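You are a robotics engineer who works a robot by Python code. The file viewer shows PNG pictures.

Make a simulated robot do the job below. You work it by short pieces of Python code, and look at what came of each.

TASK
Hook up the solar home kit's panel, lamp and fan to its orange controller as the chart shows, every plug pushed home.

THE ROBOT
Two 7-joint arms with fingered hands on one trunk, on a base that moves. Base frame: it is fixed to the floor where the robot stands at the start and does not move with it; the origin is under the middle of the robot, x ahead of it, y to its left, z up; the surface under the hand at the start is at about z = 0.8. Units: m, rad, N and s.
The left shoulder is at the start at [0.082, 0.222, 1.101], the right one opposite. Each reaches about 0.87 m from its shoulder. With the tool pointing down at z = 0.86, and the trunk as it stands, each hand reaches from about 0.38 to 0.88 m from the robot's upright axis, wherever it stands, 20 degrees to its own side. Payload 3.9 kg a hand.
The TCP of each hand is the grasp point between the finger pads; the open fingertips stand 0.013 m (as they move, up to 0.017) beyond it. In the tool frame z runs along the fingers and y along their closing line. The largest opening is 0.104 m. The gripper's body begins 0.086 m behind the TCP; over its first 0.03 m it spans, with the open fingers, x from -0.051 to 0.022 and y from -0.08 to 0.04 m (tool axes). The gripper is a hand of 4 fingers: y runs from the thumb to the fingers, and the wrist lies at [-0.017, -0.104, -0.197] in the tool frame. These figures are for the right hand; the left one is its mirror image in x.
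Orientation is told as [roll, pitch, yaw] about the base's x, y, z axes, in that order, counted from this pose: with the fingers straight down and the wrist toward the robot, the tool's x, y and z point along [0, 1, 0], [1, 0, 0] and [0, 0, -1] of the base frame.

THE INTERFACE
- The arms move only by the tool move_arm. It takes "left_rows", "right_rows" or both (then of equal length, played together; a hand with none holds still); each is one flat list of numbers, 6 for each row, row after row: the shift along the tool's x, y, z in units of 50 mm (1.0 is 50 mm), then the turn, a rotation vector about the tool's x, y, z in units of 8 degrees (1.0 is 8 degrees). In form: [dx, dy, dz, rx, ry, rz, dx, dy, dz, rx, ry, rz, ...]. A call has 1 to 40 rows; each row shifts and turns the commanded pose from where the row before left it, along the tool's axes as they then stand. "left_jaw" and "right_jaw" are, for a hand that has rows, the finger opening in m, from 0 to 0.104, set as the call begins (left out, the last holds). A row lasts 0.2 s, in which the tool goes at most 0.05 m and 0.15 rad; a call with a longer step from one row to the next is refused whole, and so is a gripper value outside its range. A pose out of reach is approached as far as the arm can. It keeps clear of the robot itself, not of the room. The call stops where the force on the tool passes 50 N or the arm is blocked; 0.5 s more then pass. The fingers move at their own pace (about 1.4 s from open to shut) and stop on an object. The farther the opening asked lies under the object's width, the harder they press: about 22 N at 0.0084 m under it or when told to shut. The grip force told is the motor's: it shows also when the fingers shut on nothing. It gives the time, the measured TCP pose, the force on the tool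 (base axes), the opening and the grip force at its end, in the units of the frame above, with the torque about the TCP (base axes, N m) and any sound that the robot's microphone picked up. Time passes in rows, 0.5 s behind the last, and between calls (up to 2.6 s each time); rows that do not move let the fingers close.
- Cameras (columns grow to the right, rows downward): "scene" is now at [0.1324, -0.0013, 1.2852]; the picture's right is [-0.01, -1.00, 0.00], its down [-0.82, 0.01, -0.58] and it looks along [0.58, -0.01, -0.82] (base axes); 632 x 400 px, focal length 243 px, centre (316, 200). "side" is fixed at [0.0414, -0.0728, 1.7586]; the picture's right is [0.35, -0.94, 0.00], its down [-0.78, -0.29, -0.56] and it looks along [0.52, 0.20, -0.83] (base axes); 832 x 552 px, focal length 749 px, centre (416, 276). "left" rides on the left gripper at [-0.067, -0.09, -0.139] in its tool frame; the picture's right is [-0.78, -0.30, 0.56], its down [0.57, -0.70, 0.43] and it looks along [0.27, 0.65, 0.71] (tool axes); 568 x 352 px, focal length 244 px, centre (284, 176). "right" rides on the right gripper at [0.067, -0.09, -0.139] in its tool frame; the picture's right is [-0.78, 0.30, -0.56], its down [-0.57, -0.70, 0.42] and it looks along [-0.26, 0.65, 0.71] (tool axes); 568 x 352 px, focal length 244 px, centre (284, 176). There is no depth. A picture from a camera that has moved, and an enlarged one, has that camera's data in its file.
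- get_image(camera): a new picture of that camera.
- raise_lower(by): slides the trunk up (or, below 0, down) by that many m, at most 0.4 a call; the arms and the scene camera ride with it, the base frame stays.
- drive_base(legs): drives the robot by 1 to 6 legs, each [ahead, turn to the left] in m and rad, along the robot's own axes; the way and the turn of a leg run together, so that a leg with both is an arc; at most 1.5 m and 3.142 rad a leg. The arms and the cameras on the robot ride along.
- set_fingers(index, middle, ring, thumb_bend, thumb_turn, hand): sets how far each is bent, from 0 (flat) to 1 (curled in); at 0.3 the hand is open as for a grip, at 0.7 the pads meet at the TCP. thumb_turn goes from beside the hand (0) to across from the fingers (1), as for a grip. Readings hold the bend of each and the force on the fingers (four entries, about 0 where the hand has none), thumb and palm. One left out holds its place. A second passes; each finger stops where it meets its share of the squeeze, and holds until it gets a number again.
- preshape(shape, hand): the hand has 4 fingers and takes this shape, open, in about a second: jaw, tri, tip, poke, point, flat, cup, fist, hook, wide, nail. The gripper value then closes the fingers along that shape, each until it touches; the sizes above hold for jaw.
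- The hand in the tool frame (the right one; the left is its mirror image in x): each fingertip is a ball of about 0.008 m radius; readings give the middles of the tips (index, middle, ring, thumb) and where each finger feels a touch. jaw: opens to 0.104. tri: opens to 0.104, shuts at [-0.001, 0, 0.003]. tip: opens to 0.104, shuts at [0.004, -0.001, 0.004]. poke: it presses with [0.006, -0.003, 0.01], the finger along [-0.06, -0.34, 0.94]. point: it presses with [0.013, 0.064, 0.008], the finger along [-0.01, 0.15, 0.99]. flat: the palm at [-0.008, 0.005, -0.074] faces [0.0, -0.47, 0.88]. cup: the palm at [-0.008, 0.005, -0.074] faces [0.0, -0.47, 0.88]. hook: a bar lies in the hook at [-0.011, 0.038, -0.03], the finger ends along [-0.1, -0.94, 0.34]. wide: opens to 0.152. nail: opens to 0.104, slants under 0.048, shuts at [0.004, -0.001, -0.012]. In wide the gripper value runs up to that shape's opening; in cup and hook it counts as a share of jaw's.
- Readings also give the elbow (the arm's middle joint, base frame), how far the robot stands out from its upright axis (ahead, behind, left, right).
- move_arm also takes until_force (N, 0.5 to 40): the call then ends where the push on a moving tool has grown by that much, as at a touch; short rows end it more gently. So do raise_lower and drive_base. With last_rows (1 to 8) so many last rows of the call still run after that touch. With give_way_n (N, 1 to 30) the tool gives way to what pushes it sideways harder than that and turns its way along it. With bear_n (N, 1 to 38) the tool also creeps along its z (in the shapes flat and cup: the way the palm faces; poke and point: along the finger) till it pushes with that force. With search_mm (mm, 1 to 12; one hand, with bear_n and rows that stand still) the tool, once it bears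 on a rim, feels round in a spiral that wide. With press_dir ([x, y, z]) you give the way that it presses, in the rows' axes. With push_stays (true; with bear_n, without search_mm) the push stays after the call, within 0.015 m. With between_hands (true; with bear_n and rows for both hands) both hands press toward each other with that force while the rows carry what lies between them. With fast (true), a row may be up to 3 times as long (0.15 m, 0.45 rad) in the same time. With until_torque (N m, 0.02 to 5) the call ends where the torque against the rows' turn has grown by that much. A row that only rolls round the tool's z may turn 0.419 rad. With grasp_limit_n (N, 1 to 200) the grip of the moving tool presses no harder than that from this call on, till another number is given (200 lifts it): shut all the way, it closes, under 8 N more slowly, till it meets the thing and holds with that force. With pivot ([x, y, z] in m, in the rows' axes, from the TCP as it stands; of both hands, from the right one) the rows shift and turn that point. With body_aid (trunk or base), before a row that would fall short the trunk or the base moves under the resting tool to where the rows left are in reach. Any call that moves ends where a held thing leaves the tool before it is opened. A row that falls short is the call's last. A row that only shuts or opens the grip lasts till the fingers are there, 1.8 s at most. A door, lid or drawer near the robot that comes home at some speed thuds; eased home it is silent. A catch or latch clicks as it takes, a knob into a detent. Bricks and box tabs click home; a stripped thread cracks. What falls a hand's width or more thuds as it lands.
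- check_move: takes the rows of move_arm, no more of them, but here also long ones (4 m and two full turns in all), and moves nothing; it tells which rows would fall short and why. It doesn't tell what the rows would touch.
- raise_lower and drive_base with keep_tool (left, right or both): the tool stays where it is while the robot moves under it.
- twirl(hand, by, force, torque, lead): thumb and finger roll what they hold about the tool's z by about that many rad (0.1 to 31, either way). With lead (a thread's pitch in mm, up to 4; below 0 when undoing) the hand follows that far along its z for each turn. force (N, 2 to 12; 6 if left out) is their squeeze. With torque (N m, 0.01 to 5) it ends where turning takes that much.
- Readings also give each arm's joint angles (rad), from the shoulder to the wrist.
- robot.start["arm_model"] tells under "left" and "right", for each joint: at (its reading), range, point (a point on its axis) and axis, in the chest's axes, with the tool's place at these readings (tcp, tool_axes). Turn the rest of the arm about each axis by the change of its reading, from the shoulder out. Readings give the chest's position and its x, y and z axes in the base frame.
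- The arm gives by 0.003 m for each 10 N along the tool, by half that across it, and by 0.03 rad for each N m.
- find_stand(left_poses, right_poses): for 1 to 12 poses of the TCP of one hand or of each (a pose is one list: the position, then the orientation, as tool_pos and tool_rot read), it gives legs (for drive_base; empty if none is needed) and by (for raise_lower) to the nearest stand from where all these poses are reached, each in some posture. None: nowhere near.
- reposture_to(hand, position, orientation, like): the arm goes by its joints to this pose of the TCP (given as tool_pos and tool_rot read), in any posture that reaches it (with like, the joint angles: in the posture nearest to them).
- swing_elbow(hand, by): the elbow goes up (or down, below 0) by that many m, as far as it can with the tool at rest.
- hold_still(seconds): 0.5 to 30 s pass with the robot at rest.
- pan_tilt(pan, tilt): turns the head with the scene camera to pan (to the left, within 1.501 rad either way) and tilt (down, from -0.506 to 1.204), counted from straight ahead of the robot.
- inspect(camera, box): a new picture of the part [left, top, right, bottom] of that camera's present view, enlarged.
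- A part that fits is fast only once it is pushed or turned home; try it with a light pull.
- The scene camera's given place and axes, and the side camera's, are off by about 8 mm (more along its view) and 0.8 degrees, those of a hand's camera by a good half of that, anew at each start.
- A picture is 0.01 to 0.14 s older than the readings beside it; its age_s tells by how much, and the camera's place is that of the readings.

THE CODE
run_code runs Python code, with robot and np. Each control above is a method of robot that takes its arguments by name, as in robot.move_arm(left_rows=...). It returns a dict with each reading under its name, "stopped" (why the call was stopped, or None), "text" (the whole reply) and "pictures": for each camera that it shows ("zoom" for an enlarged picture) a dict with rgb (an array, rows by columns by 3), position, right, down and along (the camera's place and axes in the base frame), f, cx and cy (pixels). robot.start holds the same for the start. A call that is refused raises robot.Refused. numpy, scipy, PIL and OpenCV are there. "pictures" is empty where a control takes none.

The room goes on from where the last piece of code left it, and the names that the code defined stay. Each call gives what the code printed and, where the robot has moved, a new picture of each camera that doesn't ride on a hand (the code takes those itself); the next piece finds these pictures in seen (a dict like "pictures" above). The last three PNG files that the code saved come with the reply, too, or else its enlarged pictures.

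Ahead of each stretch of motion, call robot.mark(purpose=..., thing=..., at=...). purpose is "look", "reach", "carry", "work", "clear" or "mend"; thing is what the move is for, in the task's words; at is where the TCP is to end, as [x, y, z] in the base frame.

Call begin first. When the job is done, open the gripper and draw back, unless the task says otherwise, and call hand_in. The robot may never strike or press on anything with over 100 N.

Request:
begin()

```text
The code runs in /workdir/runs/start0.
time_s: 0.0
left_tool_pos: [0.5258, 0.3019, 1.0681]
left_tool_rot: [0.001, 0.002, 0.001]
left_contact_force: [0.0, 0.5, 0.3]
left_moment: [0.03, 0.0, -0.02]
left_opening: 0.1036
left_gripper_force: 0.1
left_shape: jaw
left_bend: [0.3, 0.3, 0.3, 0.3, 0.98]
left_finger forces: [0.1, 0.0, 0.0, 0.0, 0.0, 0.1]
left_fingertips: [[-0.0117, 0.0594, 0.0037], [0.0109, 0.06, 0.0035], [0.0349, 0.0594, -0.0007], [-0.0007, -0.0602, 0.0003]]
left_joint angles: [0.6, 0.995, 0.058, 2.194, 1.021, -1.909, 0.656]
left_elbow: [0.2297, 0.4501, 1.001]
right_tool_pos: [0.5974, -0.1572, 1.1268]
right_tool_rot: [0.001, 0.001, -0.001]
right_contact_force: [0.8, -0.3, -1.4]
right_moment: [-0.02, -0.01, 0.05]
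right_opening: 0.1036
right_gripper_force: 0.1
right_shape: jaw
right_bend: [0.3, 0.3, 0.3, 0.3, 0.98]
right_finger forces: [0.0, 0.0, 0.0, 0.0, 0.0, 0.0]
right_fingertips: [[0.012, 0.0596, 0.0034], [-0.0115, 0.0601, 0.0039], [-0.0356, 0.0587, -0.0003], [-0.0002, -0.0602, 0.0015]]
right_joint angles: [1.415, 1.115, -0.693, 1.557, -1.894, 1.641, -2.482]
right_elbow: [0.3007, -0.4072, 1.1636]
trunk travel left (down, up): [-0.55, 0.39]
robot x, y, heading: [-0.0032, 0.0, -0.003]
stands out: [0.675, 0.235, 0.53, 0.487]
chest position: [0.0001, -0.0011, 1.0975]
chest axes: [[1.0, 0.0, -0.0002], [0.0, 1.0, 0.0], [0.0002, 0.0, 1.0]]
head pan, tilt: [-0.014, 0.956]
at 0 s; pictures: scene, side
```

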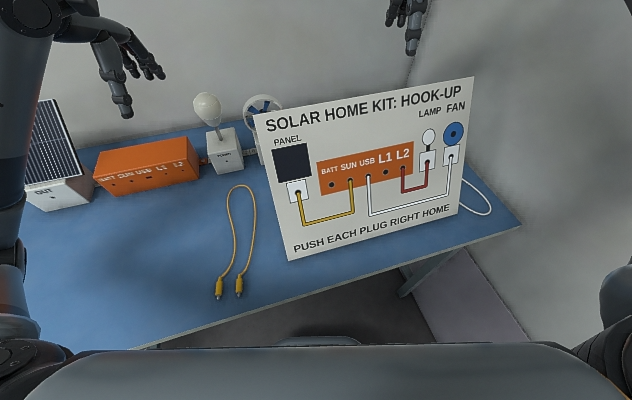

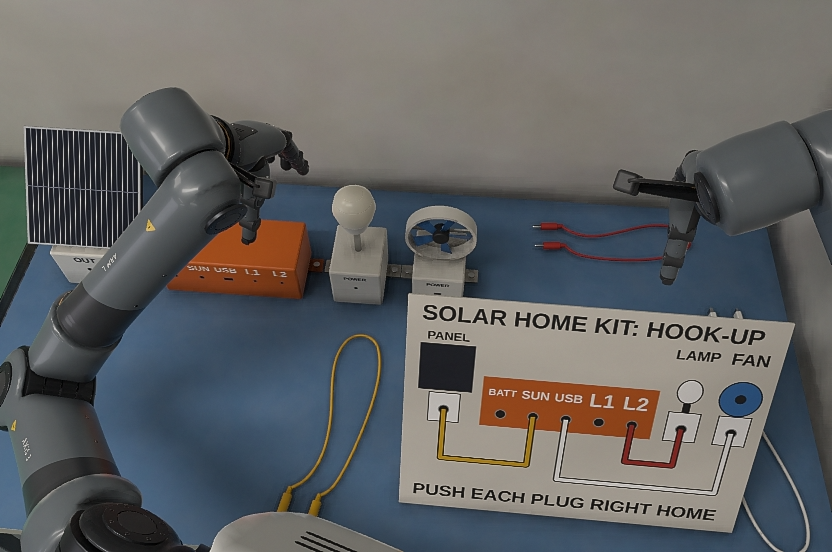

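```python
import numpy as np, json
from PIL import Image
print(robot.start.keys())
print(robot.start['arm_model'])
def sv(p,name):
    Image.fromarray(np.asarray(p['rgb']).astype(np.uint8)).save(name)
def z(cam,box,name):
    r=robot.inspect(camera=cam,box=box)
    p=r['pictures']['zoom']; sv(p,name); print(name,{k:(np.round(v,4) if k!='rgb' else v.shape) for k,v in p.items()})
    return p
a=z('side',[380,280,820,552],'a.png')
b=z('side',[20,160,500,340],'b.png')
c=z('scene',[10,80,290,250],'c.png')
```

```text
dict_keys(['stopped', 'text', 'time_s', 'left_tool_pos', 'left_tool_rot', 'left_contact_force', 'left_moment', 'left_opening', 'left_gripper_force', 'left_shape', 'left_bend', 'left_finger forces', 'left_fingertips', 'left_joint angles', 'left_elbow', 'right_tool_pos', 'right_tool_rot', 'right_contact_force', 'right_moment', 'right_opening', 'right_gripper_force', 'right_shape', 'right_bend', 'right_finger forces', 'right_fingertips', 'right_joint angles', 'right_elbow', 'trunk travel left (down, up)', 'robot x, y, heading', 'stands out', 'chest position', 'chest axes', 'head pan, tilt', 'pictures', 'arm_model'])
{'left': {'at': [0.60092, 0.99449, 0.05847, 2.1944, 1.02137, -1.91026, 0.65572], 'range': [[-1.15192, 2.96706], [-0.40143, 2.56563], [-2.56563, 2.56563], [0.03491, 2.51327], [-2.86234, 2.86234], [-2.00713, 2.00713], [-3.00197, 3.00197]], 'point': [[0.0698, 0.1535, 0.0001], [0.0814, 0.2219, 0.0035], [0.1191, 0.2912, -0.0326], [0.231, 0.4489, -0.0995], [0.2988, 0.4033, -0.0214], [0.4208, 0.319, 0.167], [0.4539, 0.319, 0.1231]], 'axis': [[0.0001, -0.9553, -0.2956], [0.8247, -0.1671, 0.5403], [-0.4346, -0.7987, 0.4163], [0.4095, -0.5869, -0.6985], [-0.3975, 0.5744, -0.7156], [-0.4864, -0.7932, -0.3664], [-0.6014, -0.0003, 0.799]], 'slides': [False, False, False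, False, False, False, False], 'tcp': [0.5252, 0.3022, -0.0296], 'tool_axes': [[-0.0008, 1.0, -0.0002], [1.0, 0.0008, -0.0006], [-0.0006, -0.0002, -1.0]]}, 'right': {'at': [1.41616, 1.11544, -0.69342, 1.55683, -1.89403, 1.64009, -2.48151], 'range': [[-1.15192, 2.96706], [-0.40143, 2.56563], [-2.56563, 2.56563], [0.03491, 2.51327], [-2.86234, 2.86234], [-2.00713, 2.00713], [-3.00197, 3.00197]], 'point': [[0.0698, -0.1536, 0.0001], [0.0901, -0.218, 0.0167], [0.1489, -0.281, 0.0266], [0.3032, -0.4096, 0.0655], [0.3872, -0.3647, 0.1265], [0.4932, -0.1743, 0.2265], [0.5263, -0.1743, 0.1826]], 'axis': [[-0.0001, -0.9554, 0.2955], [-0.1538, -0.292, -0.944], [0.6774, -0.7267, 0.1144], [-0.455, -0.2917, 0.8414], [0.5875, 0.6118, 0.5297], [-0.4901, 0.7899, -0.3687], [0.6018, 0.0006, -0.7987]], 'slides': [False, False, False, False, False, False, False], 'tcp': [0.5976, -0.1574, 0.03], 'tool_axes': [[-0.0006, 1.0, 0.0004], [1.0, 0.0006, -0.0001], [-0.0001, 0.0004, -1.0]]}}
a.png {'position': array([ 0.0414, -0.0728,  1.7586]), 'right': array([ 0.3541, -0.9352,  0.    ]), 'down': array([-0.777 , -0.2942, -0.5565]), 'along': array([ 0.5204,  0.197 , -0.8309]), 'f': np.float64(1416.3), 'cx': np.float64(68.1), 'cy': np.float64(30.1), 'age_s': np.float64(0.038), 'rgb': (552, 832, 3)}
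b.png {'position': array([ 0.0414, -0.0728,  1.7586]), 'right': array([ 0.3541, -0.9352,  0.    ]), 'down': array([-0.777 , -0.2942, -0.5565]), 'along': array([ 0.5204,  0.197 , -0.8309]), 'f': np.float64(1298.3), 'cx': np.float64(686.4), 'cy': np.float64(321.1), 'age_s': np.float64(0.038), 'rgb': (552, 832, 3)}
c.png {'position': array([ 0.1324, -0.0013,  1.2852]), 'right': array([-0.0144, -0.9999,  0.    ]), 'down': array([-0.817 ,  0.0118, -0.5765]), 'along': array([ 0.5765, -0.0083, -0.8171]), 'f': np.float64(548.7), 'cx': np.float64(690.7), 'cy': np.float64(279.0), 'age_s': np.float64(0.028), 'rgb': (400, 632, 3)}
at 0 s; pictures: a.png, b.png, c.png
```

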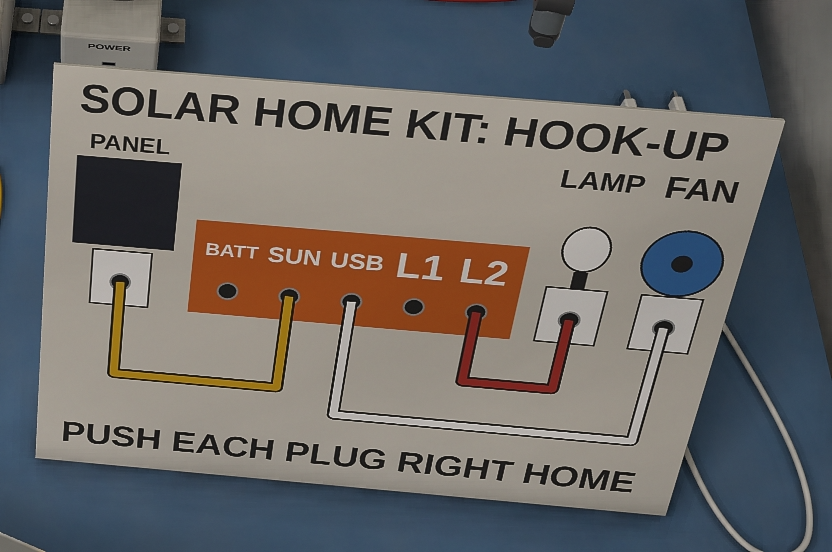

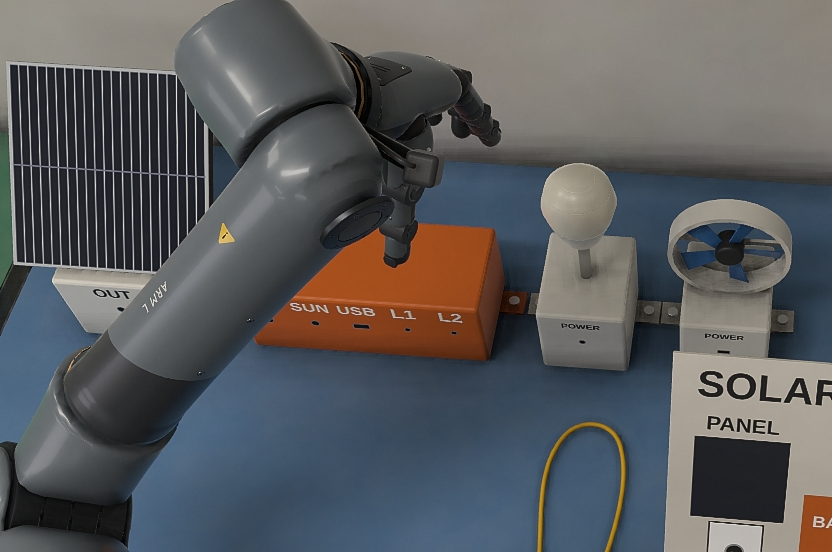

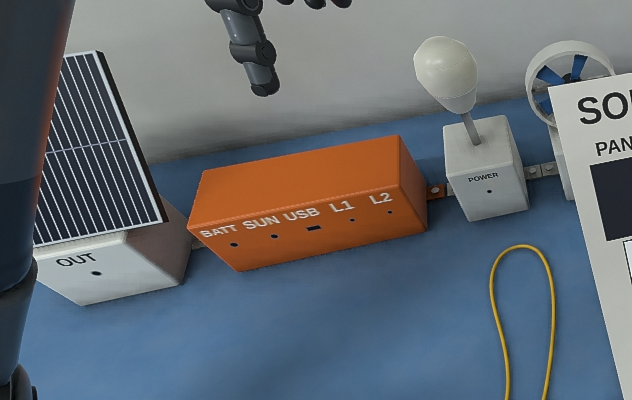

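```python
a=z('side',[510,190,730,290],'a.png')
b=z('side',[250,450,370,530],'b.png')
c=z('scene',[190,250,280,310],'c.png')
```

```text
a.png {'position': array([ 0.0414, -0.0728,  1.7586]), 'right': array([ 0.3541, -0.9352,  0.    ]), 'down': array([-0.777 , -0.2942, -0.5565]), 'along': array([ 0.5204,  0.197 , -0.8309]), 'f': np.float64(2832.6), 'cx': np.float64(-355.5), 'cy': np.float64(412.1), 'age_s': np.float64(0.038), 'rgb': (552, 832, 3)}
b.png {'position': array([ 0.0414, -0.0728,  1.7586]), 'right': array([ 0.3541, -0.9352,  0.    ]), 'down': array([-0.777 , -0.2942, -0.5565]), 'along': array([ 0.5204,  0.197 , -0.8309]), 'f': np.float64(5168.2), 'cx': np.float64(1147.4), 'cy': np.float64(-1200.6), 'age_s': np.float64(0.038), 'rgb': (552, 832, 3)}
c.png {'position': array([ 0.1324, -0.0013,  1.2852]), 'right': array([-0.0144, -0.9999,  0.    ]), 'down': array([-0.817 ,  0.0118, -0.5765]), 'along': array([ 0.5765, -0.0083, -0.8171]), 'f': np.float64(1620.6), 'cx': np.float64(856.0), 'cy': np.float64(-333.3), 'age_s': np.float64(0.028), 'rgb': (400, 632, 3)}
at 0 s; pictures: a.png, b.png, c.png
```

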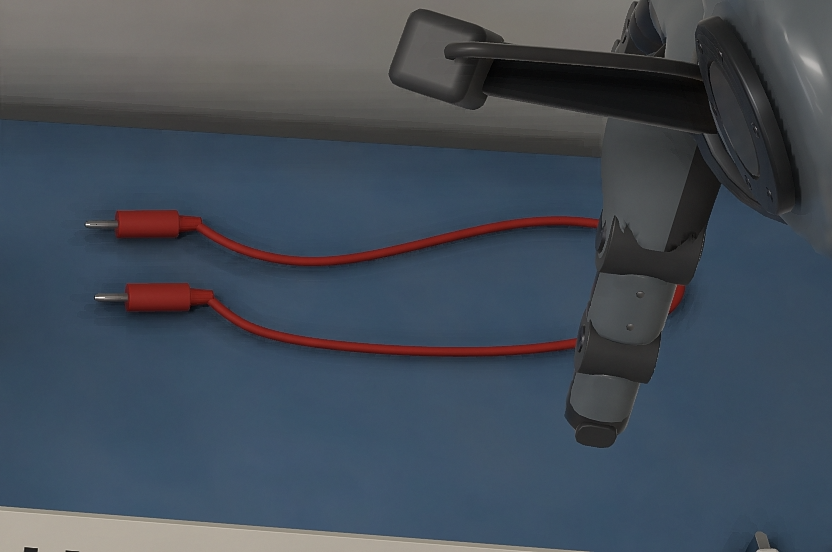

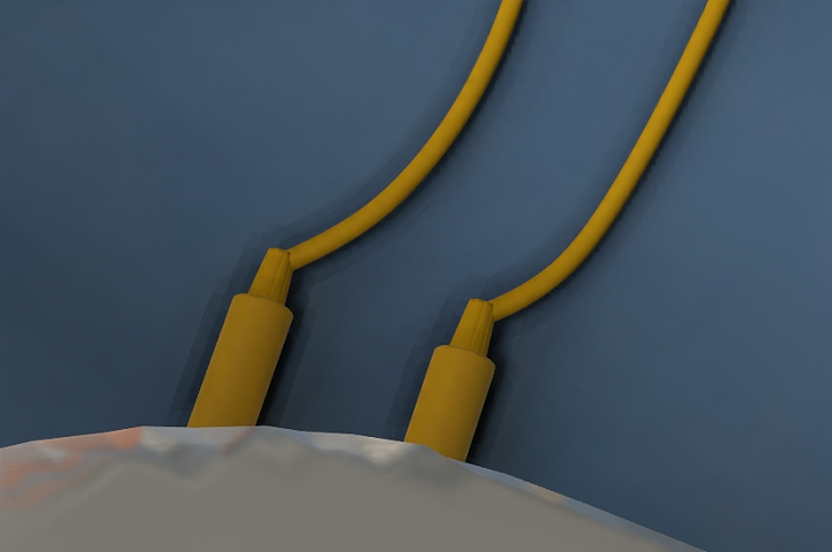

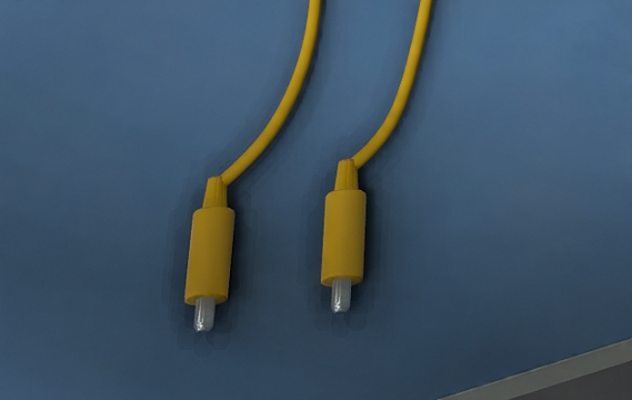

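```python
for cam,n in (('left','a.png'),('right','b.png')):
    r=robot.get_image(camera=cam); p=r['pictures'][cam]; sv(p,n); print({k:(np.round(v,4) if k!='rgb' else v.shape) for k,v in p.items()})
c=z('side',[680,280,830,380],'c.png')
```

```text
{'position': array([0.4365, 0.2346, 1.207 ]), 'right': array([-0.2973, -0.7759, -0.5564]), 'down': array([-0.7011,  0.573 , -0.4245]), 'along': array([ 0.6481,  0.2639, -0.7143]), 'f': np.float64(244.0), 'cx': np.float64(284.0), 'cy': np.float64(176.0), 'age_s': np.float64(0.038), 'rgb': (352, 568, 3)}
{'position': array([ 0.5084, -0.0902,  1.266 ]), 'right': array([ 0.297 , -0.7751,  0.5576]), 'down': array([-0.701 , -0.5735, -0.4239]), 'along': array([ 0.6485, -0.265 , -0.7137]), 'f': np.float64(244.0), 'cx': np.float64(284.0), 'cy': np.float64(176.0), 'age_s': np.float64(0.031), 'rgb': (352, 568, 3)}
c.png {'position': array([ 0.0414, -0.0728,  1.7586]), 'right': array([ 0.3541, -0.9352,  0.    ]), 'down': array([-0.777 , -0.2942, -0.5565]), 'along': array([ 0.5204,  0.197 , -0.8309]), 'f': np.float64(4134.6), 'cx': np.float64(-1455.3), 'cy': np.float64(-22.1), 'age_s': np.float64(0.038), 'rgb': (552, 832, 3)}
at 0 s; pictures: a.png, b.png, c.png
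```

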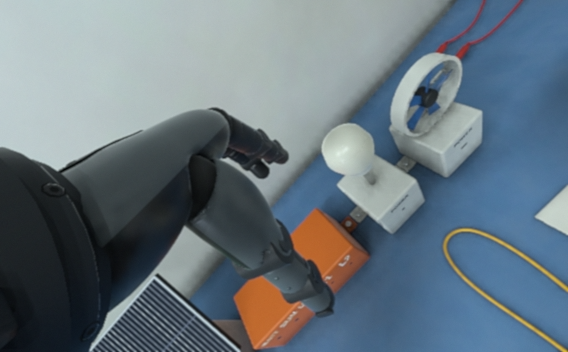

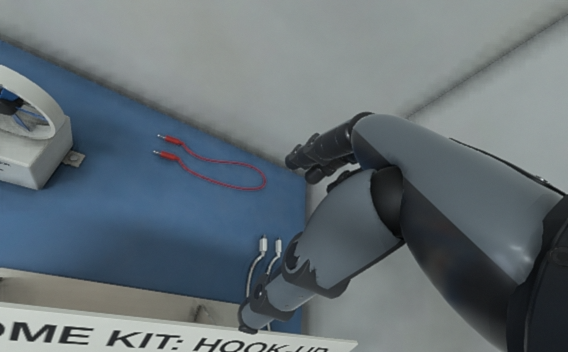

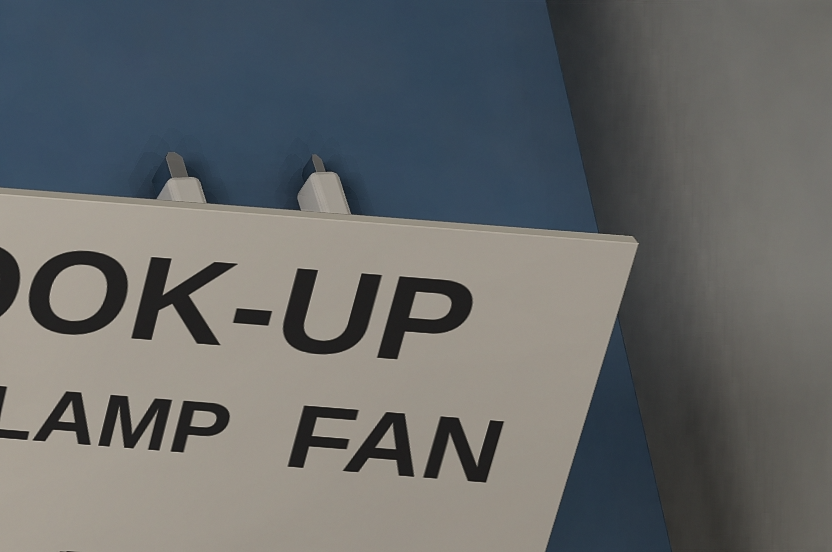

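```python
a=z('right',[230,220,324,280],'a.png')
b=z('right',[140,120,280,200],'b.png')
c=z('right',[0,230,370,352],'c.png')
```

```text
a.png {'position': array([ 0.5084, -0.0902,  1.266 ]), 'right': array([ 0.297 , -0.7751,  0.5576]), 'down': array([-0.701 , -0.5735, -0.4239]), 'along': array([ 0.6485, -0.265 , -0.7137]), 'f': np.float64(1431.2), 'cx': np.float64(325.1), 'cy': np.float64(-258.1), 'age_s': np.float64(0.031), 'rgb': (352, 568, 3)}
b.png {'position': array([ 0.5084, -0.0902,  1.266 ]), 'right': array([ 0.297 , -0.7751,  0.5576]), 'down': array([-0.701 , -0.5735, -0.4239]), 'along': array([ 0.6485, -0.265 , -0.7137]), 'f': np.float64(989.8), 'cx': np.float64(584.2), 'cy': np.float64(240.9), 'age_s': np.float64(0.031), 'rgb': (352, 568, 3)}
c.png {'position': array([ 0.5084, -0.0902,  1.266 ]), 'right': array([ 0.297 , -0.7751,  0.5576]), 'down': array([-0.701 , -0.5735, -0.4239]), 'along': array([ 0.6485, -0.265 , -0.7137]), 'f': np.float64(374.5), 'cx': np.float64(436.0), 'cy': np.float64(81.8), 'age_s': np.float64(0.031), 'rgb': (352, 568, 3)}
at 0 s; pictures: a.png, b.png, c.png
```

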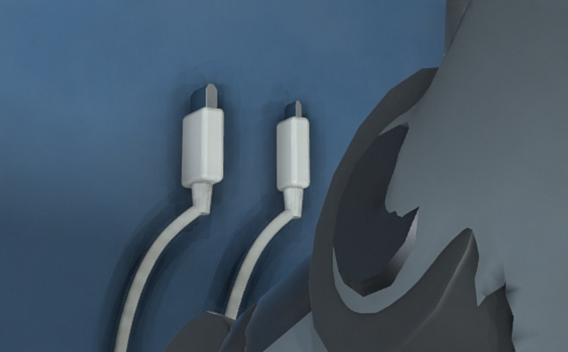

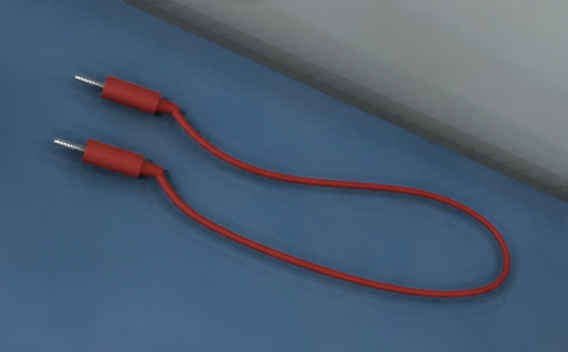

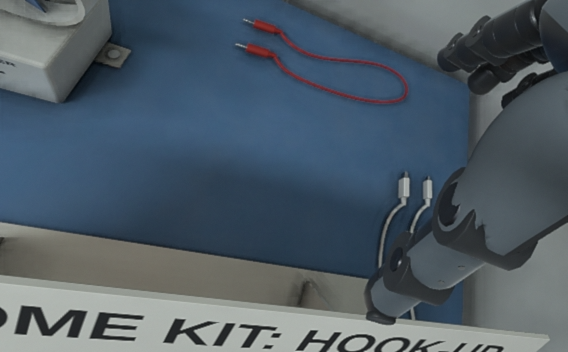

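```python
a=z('side',[180,245,318,305],'a.png')
b=z('side',[330,250,470,310],'b.png')
c=z('scene',[88,150,193,200],'c.png')
```

```text
a.png {'position': array([ 0.0414, -0.0728,  1.7586]), 'right': array([ 0.3541, -0.9352,  0.    ]), 'down': array([-0.777 , -0.2942, -0.5565]), 'along': array([ 0.5204,  0.197 , -0.8309]), 'f': np.float64(4515.8), 'cx': np.float64(1422.8), 'cy': np.float64(282.0), 'age_s': np.float64(0.038), 'rgb': (552, 832, 3)}
b.png {'position': array([ 0.0414, -0.0728,  1.7586]), 'right': array([ 0.3541, -0.9352,  0.    ]), 'down': array([-0.777 , -0.2942, -0.5565]), 'along': array([ 0.5204,  0.197 , -0.8309]), 'f': np.float64(4451.3), 'cx': np.float64(511.1), 'cy': np.float64(252.2), 'age_s': np.float64(0.038), 'rgb': (552, 832, 3)}
c.png {'position': array([ 0.1324, -0.0013,  1.2852]), 'right': array([-0.0144, -0.9999,  0.    ]), 'down': array([-0.817 ,  0.0118, -0.5765]), 'along': array([ 0.5765, -0.0083, -0.8171]), 'f': np.float64(1463.2), 'cx': np.float64(1372.3), 'cy': np.float64(350.5), 'age_s': np.float64(0.028), 'rgb': (400, 632, 3)}
at 0 s; pictures: a.png, b.png, c.png
```

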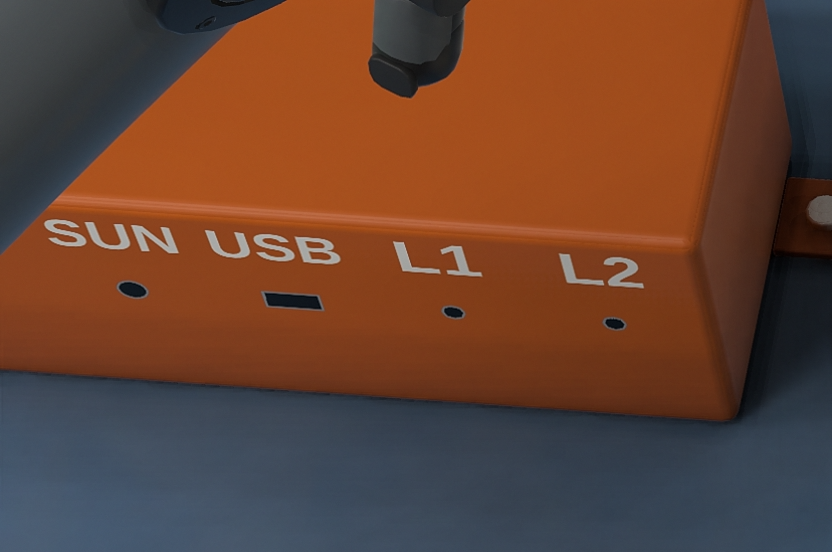

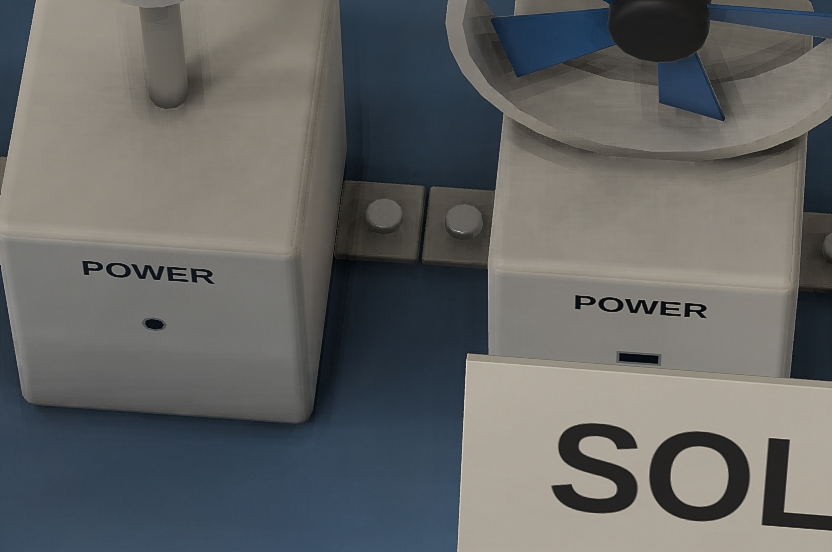

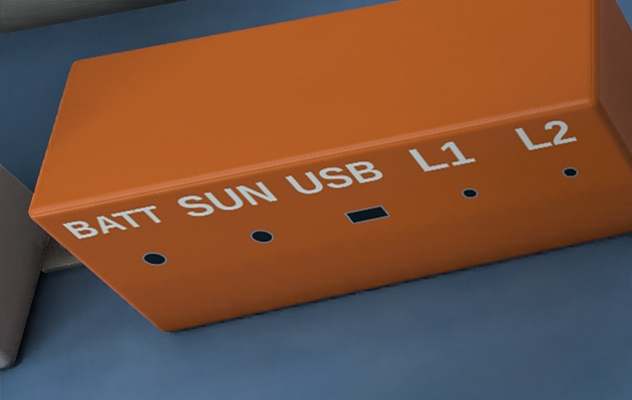

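```python
def ray(p,u,v):
    d=np.array(p['along'])+np.array(p['right'])*(u-p['cx'])/p['f']+np.array(p['down'])*(v-p['cy'])/p['f']
    return np.array(p['position'],float), d/np.linalg.norm(d)
def tri(*obs):
    A=np.zeros((3,3));B=np.zeros(3);rs=[ray(*o) for o in obs]
    for o,d in rs:
        M=np.eye(3)-np.outer(d,d);A+=M;B+=M@o
    X=np.linalg.solve(A,B)
    return X,[round(float(np.linalg.norm(np.cross(X-o,d))),4) for o,d in rs]
def onz(p,u,v,zz):
    o,d=ray(p,u,v);return o+d*(zz-o[2])/d[2]
def proj(p,X):
    q=np.array(X)-np.array(p['position']);w=q@np.array(p['along'])
    return np.array([p['cx']+p['f']*(q@np.array(p['right']))/w,p['cy']+p['f']*(q@np.array(p['down']))/w])
np.set_printoptions(precision=4,suppress=True,linewidth=160)
for n,s,t in (('SUN',(132,290),(261.5,237)),('USB',(293,301),(367,215)),('L1',(453,312),(470,193)),('L2',(614,323),(570,172))):
    print(n,tri((a,*s),(c,*t)))
S0=robot.start['pictures']['scene'];D0=robot.start['pictures']['side']
L0=robot.get_image(camera='left')['pictures']['left'];R0=robot.get_image(camera='right')['pictures']['right']
print('lamp',tri((b,154,323),(S0,227,165),(L0,404.5,208.5)))
print('fan',tri((b,638,359),(L0,464,145)))
print('chart TL',tri((D0,408.5,293.5),(S0,253,115)))
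print('chart TR',tri((D0,795,323),(S0,474,77)))
print('chart BL',tri((D0,399,502),(S0,288,260)))
print('chart BR',tri((D0,732,532),(S0,458,213)))
print('yellow loop top',tri((D0,362,335),(S0,243,185.5),(L0,458,230)))
print('ctrl BR',tri((D0,302,299),(S0,199,179)))
print('bulb',tri((D0,353,208),(S0,207,106),(L0,348,149)))
print('red1',tri((D0,549,226),(R0,172,140)))
print('red2',tri((D0,552,245),(R0,168,156)))
for nm,uv in dict(tabFR=(522,226),tabF=(150,347),tabBR=(410,85),tabB=(80,148)).items(): print(nm,onz(S0,*uv,0.8))
for nm,uv in dict(tabBL=(60,165),tabL=(0,320),tabBR=(770,215),tabR=(832,470),tabB=(520,196)).items(): print(nm,onz(D0,*uv,0.8))
```

```text
SUN (array([0.5099, 0.4405, 0.8329]), [0.0045, 0.0045])
USB (array([0.5192, 0.4005, 0.8355]), [0.0041, 0.0041])
L1 (array([0.5283, 0.3608, 0.8384]), [0.0039, 0.0039])
L2 (array([0.5372, 0.3216, 0.8412]), [0.0033, 0.0033])
lamp (array([0.5813, 0.2237, 0.8188]), [0.0041, 0.004, 0.0079])
fan (array([0.6085, 0.105 , 0.836 ]), [0.0068, 0.0068])
chart TL (array([0.4582, 0.0927, 1.0536]), [0.0012, 0.0012])
chart TR (array([ 0.5857, -0.3142,  1.0396]), [0.0049, 0.0049])
chart BL (array([0.2748, 0.038 , 0.9212]), [0.0023, 0.0023])
chart BR (array([ 0.435 , -0.3543,  0.7831]), [0.008, 0.008])
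yellow loop top (array([0.5251, 0.1843, 0.7975]), [0.0107, 0.0038, 0.0081])
ctrl BR (array([0.5411, 0.2968, 0.804 ]), [0.0026, 0.0026])
bulb (array([0.6192, 0.2345, 0.9655]), [0.0062, 0.0018, 0.0076])
red1 (array([ 0.8124, -0.007 ,  0.806 ]), [0.0084, 0.0084])
red2 (array([ 0.7897, -0.0198,  0.7865]), [0.0073, 0.0073])
tabFR [ 0.3957 -0.473   0.8   ]
tabF [0.1708 0.2824 0.8   ]
tabBR [ 0.9857 -0.3583  0.8   ]
tabB [0.6676 0.67   0.8   ]
tabBL [0.6399 0.8047 0.8   ]
tabL [0.3501 0.7032 0.8   ]
tabBR [ 0.9579 -0.3425  0.8   ]
tabR [ 0.5485 -0.4647  0.8   ]
tabB [0.8523 0.0497 0.8   ]
at 0 s; pictures: none, as the robot has not moved
```

```python
SZ=dict(scene=(632,400),side=(832,552),left=(568,352),right=(568,352))
def zc(cam,c,k=6,name=None):
    W,H=SZ[cam];w=W/k;h=H/k
    x0=min(max(c[0]-w/2,0),W-w);y0=min(max(c[1]-h/2,0),H-h)
    r=robot.inspect(camera=cam,box=[int(round(x0)),int(round(y0)),int(round(x0+w)),int(round(y0+h))])
    p=r['pictures']['zoom'];p['cam']=cam
    if name: sv(p,name)
    return p
Z={}
Z['L1']=zc('left',(385,200),5,'a.png')
Z['L2']=zc('left',(440,145),5,'b.png')
Z['L3']=zc('left',(460,45),5,'c.png')
```

```text
at 0 s; pictures: a.png, b.png, c.png
```

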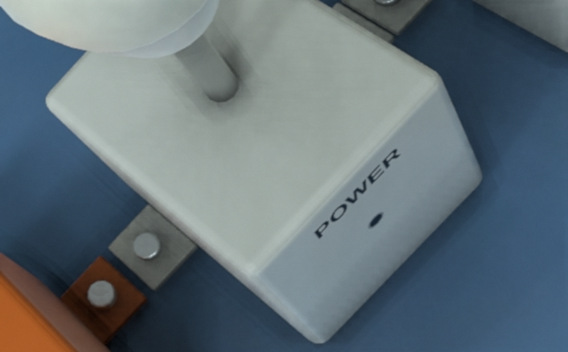

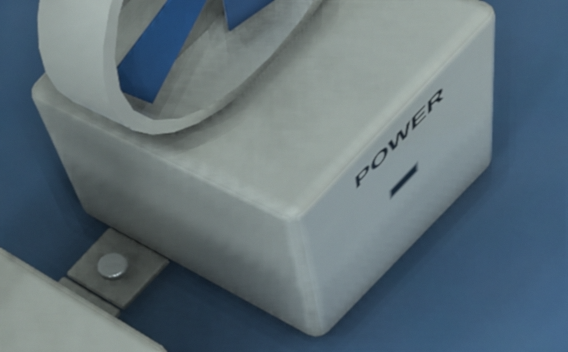

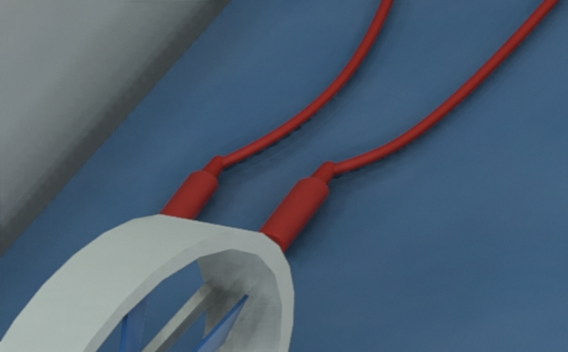

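```python
Z['S1']=zc('scene',(240,160),6,'a.png')
Z['S2']=zc('scene',(62,190),6,'b.png')
Z['D1']=zc('side',(95,250),6,'c.png')
```

```text
at 0 s; pictures: a.png, b.png, c.png
```

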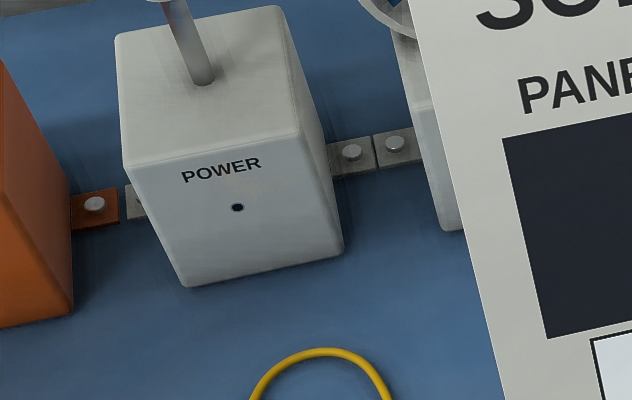

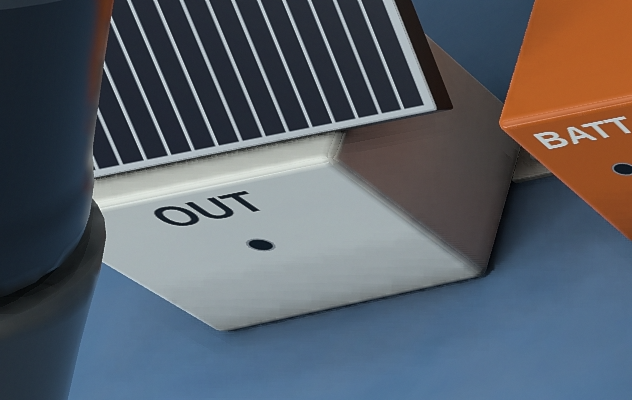

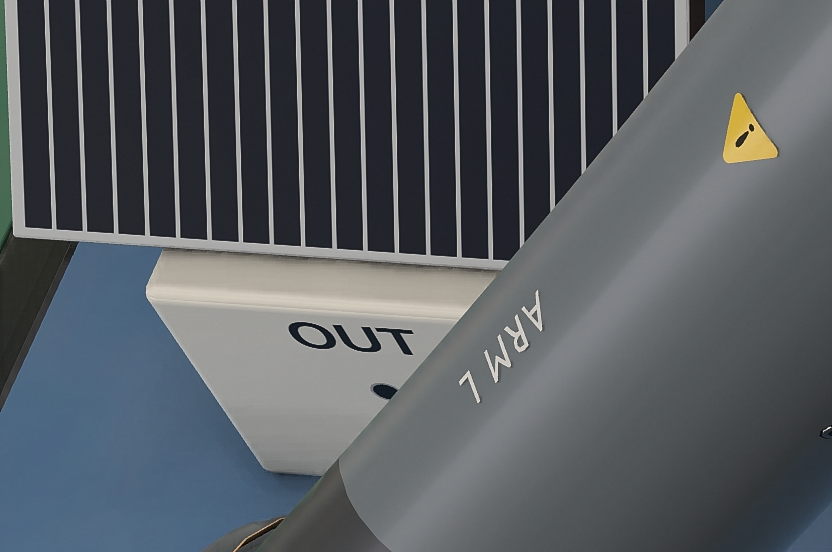

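```python
Z['R1']=zc('right',(50,160),5,'a.png')
Z['D2']=zc('side',(500,255),6,'b.png')
Z['D3']=zc('side',(350,275),6,'c.png')
```

```text
at 0 s; pictures: a.png, b.png, c.png
```

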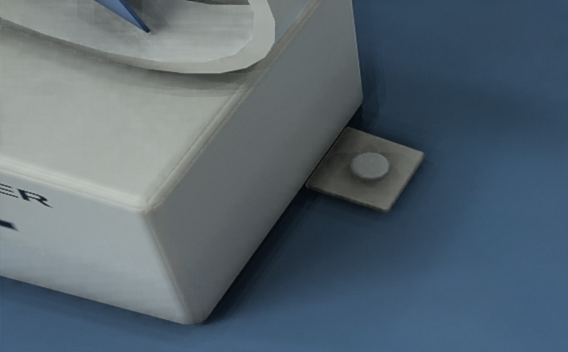

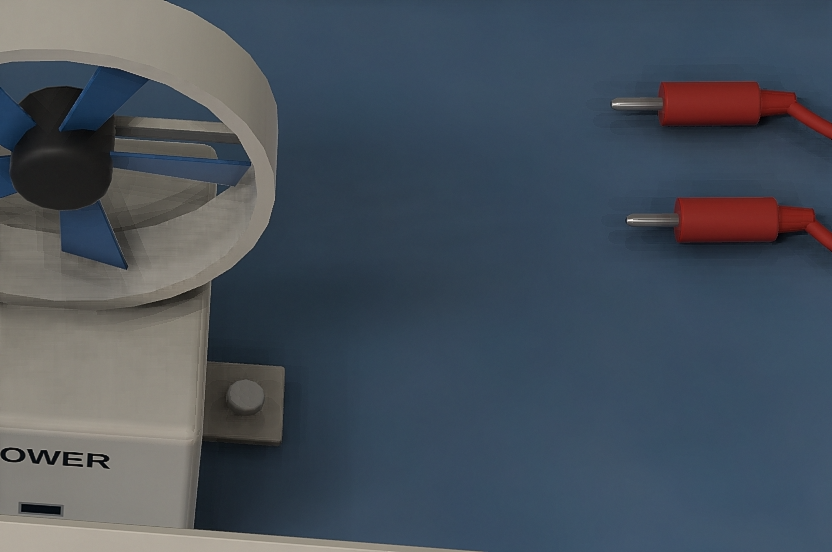

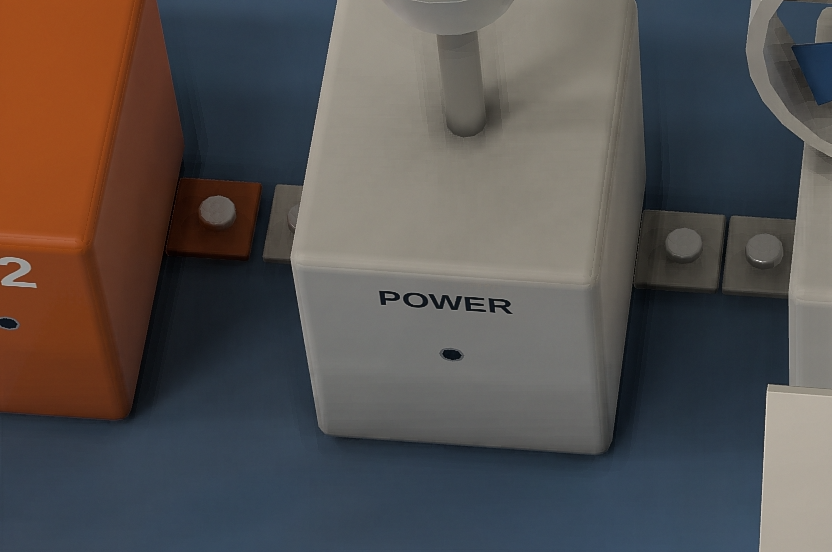

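```python
def mosaic(items,name,cols=3,k=6,half=130):
    # small 6x crops round given pixels; returns pseudo-pictures whose pixel coordinates are those of the mosaic
    rows=(len(items)+cols-1)//cols;M=np.zeros((rows*2*half,cols*2*half,3),np.uint8);out=[]
    for i,(cam,c) in enumerate(items):
        p=zc(cam,c,k);W,H=SZ[cam];f0={'scene':243,'side':749}.get(cam,244);s=p['f']/f0
        u=int(round(p['cx']+(c[0]-W/2)*s));v=int(round(p['cy']+(c[1]-H/2)*s))
        im=np.pad(np.asarray(p['rgb']),((half,half),(half,half),(0,0)))[v:v+2*half,u:u+2*half]
        r0,c0=(i//cols)*2*half,(i%cols)*2*half
        M[r0:r0+im.shape[0],c0:c0+im.shape[1]]=im;M[r0,:]=255;M[:,c0]=255
        q=dict(p);q['cx']=p['cx']-u+half+c0;q['cy']=p['cy']-v+half+r0;q['rgb']=None;out.append(q)
    Image.fromarray(M).save(name);return out
MA=mosaic([('side',(408,294)),('side',(795,323)),('side',(399,502)),('side',(732,532)),('scene',(253,115)),('scene',(474,77)),('scene',(288,260)),('scene',(458,213)),('left',(536,217)),('right',(358,343)),('side',(249,236)),('side',(668,278))],'a.png',cols=4)
MB=mosaic([('scene',(125,110)),('scene',(411,48)),('scene',(160,75)),('side',(301,167)),('left',(322,305)),('left',(280,156)),('right',(248,320)),('right',(294,160))],'b.png',cols=4)
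```

```text
at 0 s; pictures: a.png, b.png
```

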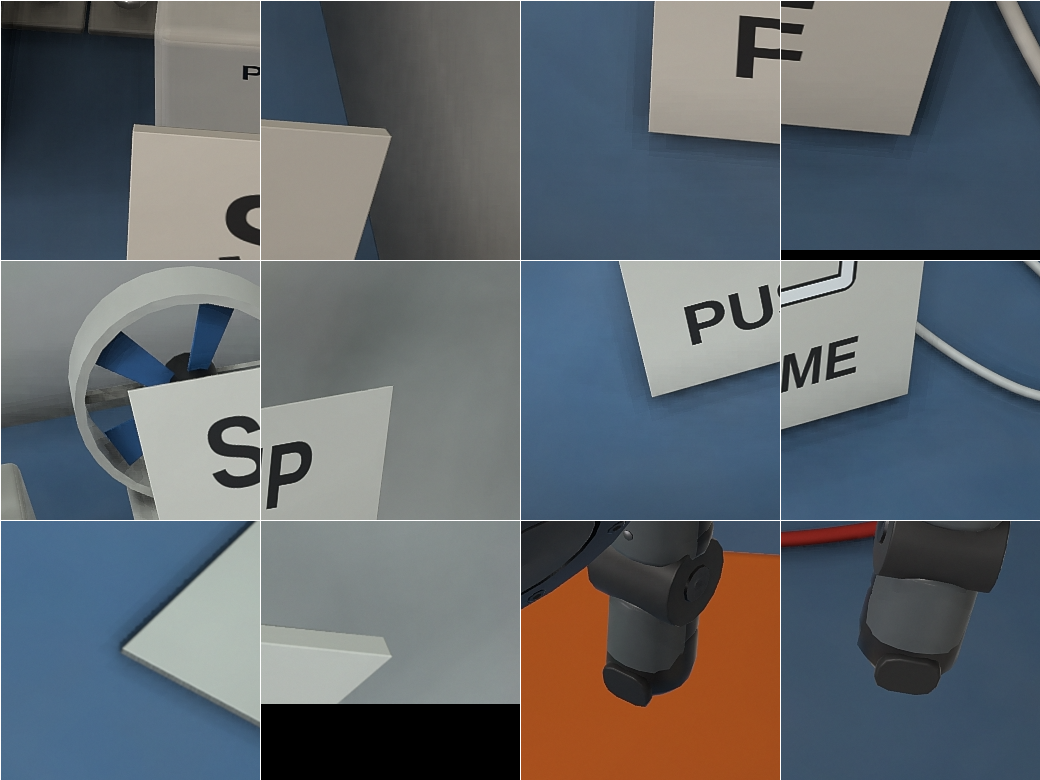

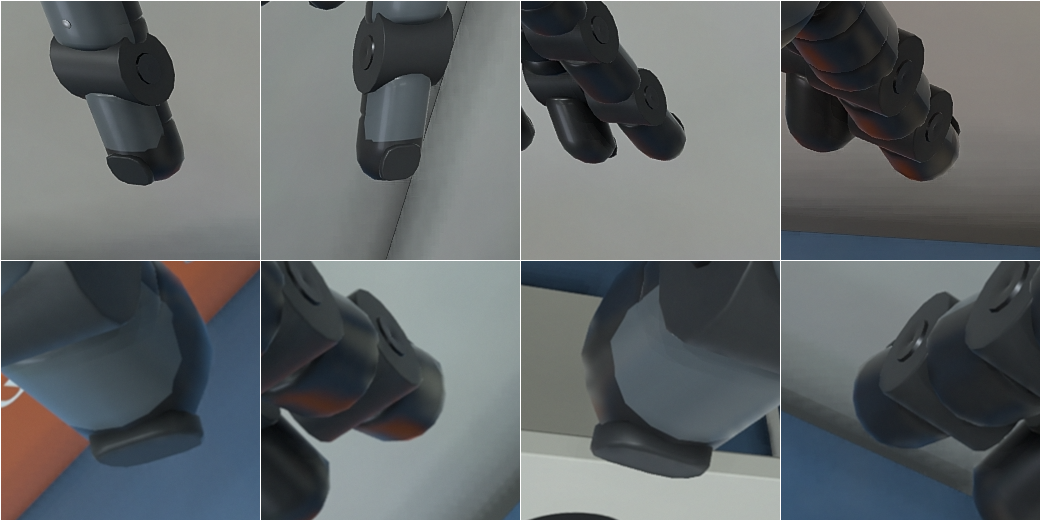

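```python
from scipy.spatial.transform import Rotation as Rot
from scipy.optimize import least_squares
R_HOME=np.array([[0,1,0],[1,0,0],[0,0,-1.]]).T
def rpy2R(r): return Rot.from_euler('xyz',r).as_matrix()@R_HOME
def R2rpy(R): return Rot.from_matrix(R@R_HOME.T).as_euler('xyz')
def pp(base,cam,f=None,cx=None,cy=None):
    q={k:base[k] for k in ('position','right','down','along','f','cx','cy')};q['cam']=cam
    if f: q.update(f=f,cx=cx,cy=cy)
    return q
for p_,c_ in ((S0,'scene'),(D0,'side'),(L0,'left'),(R0,'right')): p_['cam']=c_
a['cam']='side';b['cam']='side';c['cam']='scene'
Rred=pp(R0,'right',989.8,584.2,240.9);Rwh=pp(R0,'right',1431.2,325.1,-258.1);Dwh=pp(D0,'side',4134.6,-1455.3,-22.1)
Dy=pp(D0,'side',5168.2,1147.4,-1200.6);Sy=pp(S0,'scene',1620.6,856.0,-333.3)
OBS={
'SUN':[(a,132,290),(c,261.5,237)],'USB':[(a,293,301),(c,367,215)],'L1':[(a,453,312),(c,470,193)],'L2':[(a,614,323),(c,570,172)],
'sc_ctrl':[(Z['L1'],101,293),(Z['S1'],94,204),(Z['D3'],217,210)],
'sc_lampR':[(Z['S1'],351,151),(Z['D3'],684,243)],
'sc_fanL':[(Z['S1'],394,142),(Z['D3'],764,249),(Z['L2'],112,265)],
'sc_fanR':[(Z['R1'],370,165),(Z['D2'],245,396)],
'LAMP':[(Z['L1'],376,220),(Z['S1'],237,207),(Z['D3'],452,354)],
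'FAN':[(Z['L2'],404,181),(Z['D2'],41,510)],
'OUT':[(Z['S2'],260,244),(Z['D1'],385,391)],
'r1tip':[(Z['D2'],611,104),(Rred,75,77)],'r2tip':[(Z['D2'],626,220),(Rred,54,142)],
'r1end':[(Z['D2'],795,103),(Rred,176,109),(Z['L3'],219,162)],'r2end':[(Z['D2'],812,219),(Rred,160,172),(Z['L3'],329,168)],
'wAtip':[(Dwh,172,153),(Rwh,211,85)],'wCtip':[(Dwh,316,155),(Rwh,298,101)],
'y1end':[(Dy,279,252),(Sy,215,180)],'y2end':[(Dy,481,303),(Sy,347,162)],
'chTL':[(MA[0],133,131),(MA[4],128,391)],'chTR':[(MA[1],391,136),(MA[5],392,386),(MA[9],392,656)],
'chBL':[(MA[2],649,132),(MA[6],652,397),(MA[8],123,649)],'chBR':[(MA[3],910,135),(MA[7],908,394)],
}
st=robot.start
def tipw(r,h,i): return np.array(r[h+'_tool_pos'])+rpy2R(r[h+'_tool_rot'])@np.array(r[h+'_fingertips'][i])
KNOWN=[(tipw(st,'left',3),MB[0],147,152),(tipw(st,'left',3),MA[10],655,668),(tipw(st,'right',3),MB[1],388,150),(tipw(st,'right',3),MA[11],897,655),
(tipw(st,'left',0),MB[2],658,135),(tipw(st,'left',0),MB[3],924,146),(tipw(st,'left',0),MB[5],402,397),(tipw(st,'right',0),MB[7],896,404)]
CAMS=['scene','side','left','right'];CAL={k:np.zeros(6) for k in CAMS}
def cor(p,cal=None):
    e=(cal or CAL)[p['cam']];A=np.array([p['right'],p['down'],p['along']],float).T
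    U_,_,V_=np.linalg.svd(A);A=U_@V_
    B=A@Rot.from_rotvec(e[3:]).as_matrix();q=dict(p)
    q['position']=np.array(p['position'])+A@e[:3];q['right'],q['down'],q['along']=B.T;return q
def perr(X,p,u,v,cal):
    q=cor(p,cal);o,d=ray(q,u,v);w=X-o;e=w-(w@d)*d
    e1=np.cross(d,q['down']);e1/=np.linalg.norm(e1);e2=np.cross(d,e1)
    return np.array([e@e1,e@e2]),np.linalg.norm(w)
SAMEZ=[['SUN','USB','L1','L2'],['sc_ctrl','sc_lampR','sc_fanL','sc_fanR'],['r1tip','r2tip','r1end','r2end'],['chTL','chTR'],['chBL','chBR'],['y1end','y2end']]
def ba(verbose=True):
    global CAL,PT
    names=list(OBS);x0=np.concatenate([CAL[k] for k in CAMS]+[tri(*[(cor(p),u,v) for p,u,v in OBS[n]])[0] for n in names])
    def f(x,det=False):
        cal={k:x[6*i:6*i+6] for i,k in enumerate(CAMS)};P={n:x[24+3*i:27+3*i] for i,n in enumerate(names)};r=[];D={}
        for k in CAMS:
            s=1 if k in('scene','side') else .55
            r+=list(cal[k]/(s*np.array([.005,.005,.008,.009,.009,.009])))
        for n in names:
            for p,u,v in OBS[n]:
                e,dist=perr(P[n],p,u,v,cal);sg=np.hypot(.0003,1.2*dist/p['f']);r+=list(e/sg);D.setdefault(n,[]).append(round(1e3*np.linalg.norm(e),1))
        for X,p,u,v in KNOWN:
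            e,dist=perr(X,p,u,v,cal);r+=list(e/.0015);D.setdefault('known',[]).append(round(1e3*np.linalg.norm(e),1))
        for g in SAMEZ:
            zz=np.array([P[n][2] for n in g]);r+=list((zz-zz.mean())/.0004)
        return (cal,P,D) if det else np.array(r)
    s=least_squares(f,x0,x_scale=.003,loss='soft_l1');CAL,PT,D=f(s.x,True)
    cov=np.linalg.inv(s.jac.T@s.jac);sd=np.sqrt(np.diag(cov))
    if verbose:
        for k in CAMS: print(k,CAL[k])
        for i,n in enumerate(names): print(n,PT[n],[float(x) for x in D[n]],'sd',np.round(sd[24+3*i:27+3*i]*1e3,1))
        print([float(x) for x in D['known']],s.cost)
ba()
```

```text
scene [-0.0023 -0.0029 -0.0248 -0.0012 -0.0009  0.0038]
side [-0.0053  0.0023 -0.0055  0.0134  0.0005 -0.0047]
left [-0.0096  0.0003 -0.0089 -0.0161  0.0011 -0.0018]
right [ 0.0002 -0.0002  0.0014  0.0011  0.001  -0.0067]
SUN [0.5079 0.4472 0.8488] [0.1, 0.2] sd [2.9 3.  3.9]
USB [0.5191 0.4088 0.8487] [0.0, 0.1] sd [2.9 2.7 3.9]
L1 [0.5303 0.3707 0.8487] [0.1, 0.1] sd [2.9 2.5 3.9]
L2 [0.5415 0.3326 0.8487] [0.1, 0.2] sd [2.9 2.3 3.9]
sc_ctrl [0.6166 0.3168 0.8059] [0.7, 0.2, 0.5] sd [3.2 2.2 4.1]
sc_lampR [0.6508 0.199  0.8058] [0.7, 0.2] sd [3.3 1.6 4.1]
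sc_fanL [0.6564 0.1786 0.8059] [0.6, 0.2, 0.3] sd [3.3 1.5 4.1]
sc_fanR [0.6843 0.0836 0.8058] [0.2, 0.1] sd [3.4 1.3 4.1]
LAMP [0.5739 0.2283 0.8458] [0.1, 0.2, 0.2] sd [2.9 1.7 3.9]
FAN [0.6064 0.1125 0.8475] [0.4, 0.2] sd [3.1 1.3 4.2]
OUT [0.46   0.6083 0.8511] [0.6, 0.2] sd [3.3 4.7 5. ]
r1tip [0.8084 0.0212 0.8092] [0.2, 0.5] sd [4.6 1.5 5. ]
r2tip [0.7719 0.0067 0.8092] [0.2, 0.7] sd [4.4 1.4 5. ]
r1end [ 0.8265 -0.0247  0.8092] [0.3, 1.0, 0.8] sd [4.8 1.5 5. ]
r2end [ 0.79   -0.039   0.8093] [0.1, 0.7, 0.5] sd [4.5 1.4 5. ]
wAtip [ 0.75   -0.2704  0.815 ] [0.1, 0.2] sd [4.3 2.6 5.3]
wCtip [ 0.767  -0.3081  0.8102] [0.1, 0.2] sd [4.6 2.9 5.4]
y1end [0.2804 0.1949 0.8142] [0.2, 0.4] sd [3.  3.2 8.8]
y2end [0.2852 0.1556 0.8142] [0.2, 0.4] sd [3.  2.7 8.8]
chTL [0.4578 0.0985 1.0664] [0.5, 0.8] sd [2.  1.2 2.3]
chTR [ 0.572  -0.3056  1.0662] [0.2, 1.4, 0.1] sd [2.4 2.1 2.3]
chBL [0.4423 0.0987 0.4719] [29.7, 2.0, 136.9] sd [ 4.   3.2 10.7]
chBR [ 0.5659 -0.4441  0.4721] [0.4, 111.3] sd [ 5.1  4.8 10.7]
[1.3, 3.6, 0.3, 2.3, 1.7, 0.3, 3.5, 0.4] 476.62116474006564
at 0 s; pictures: none, as the robot has not moved
```

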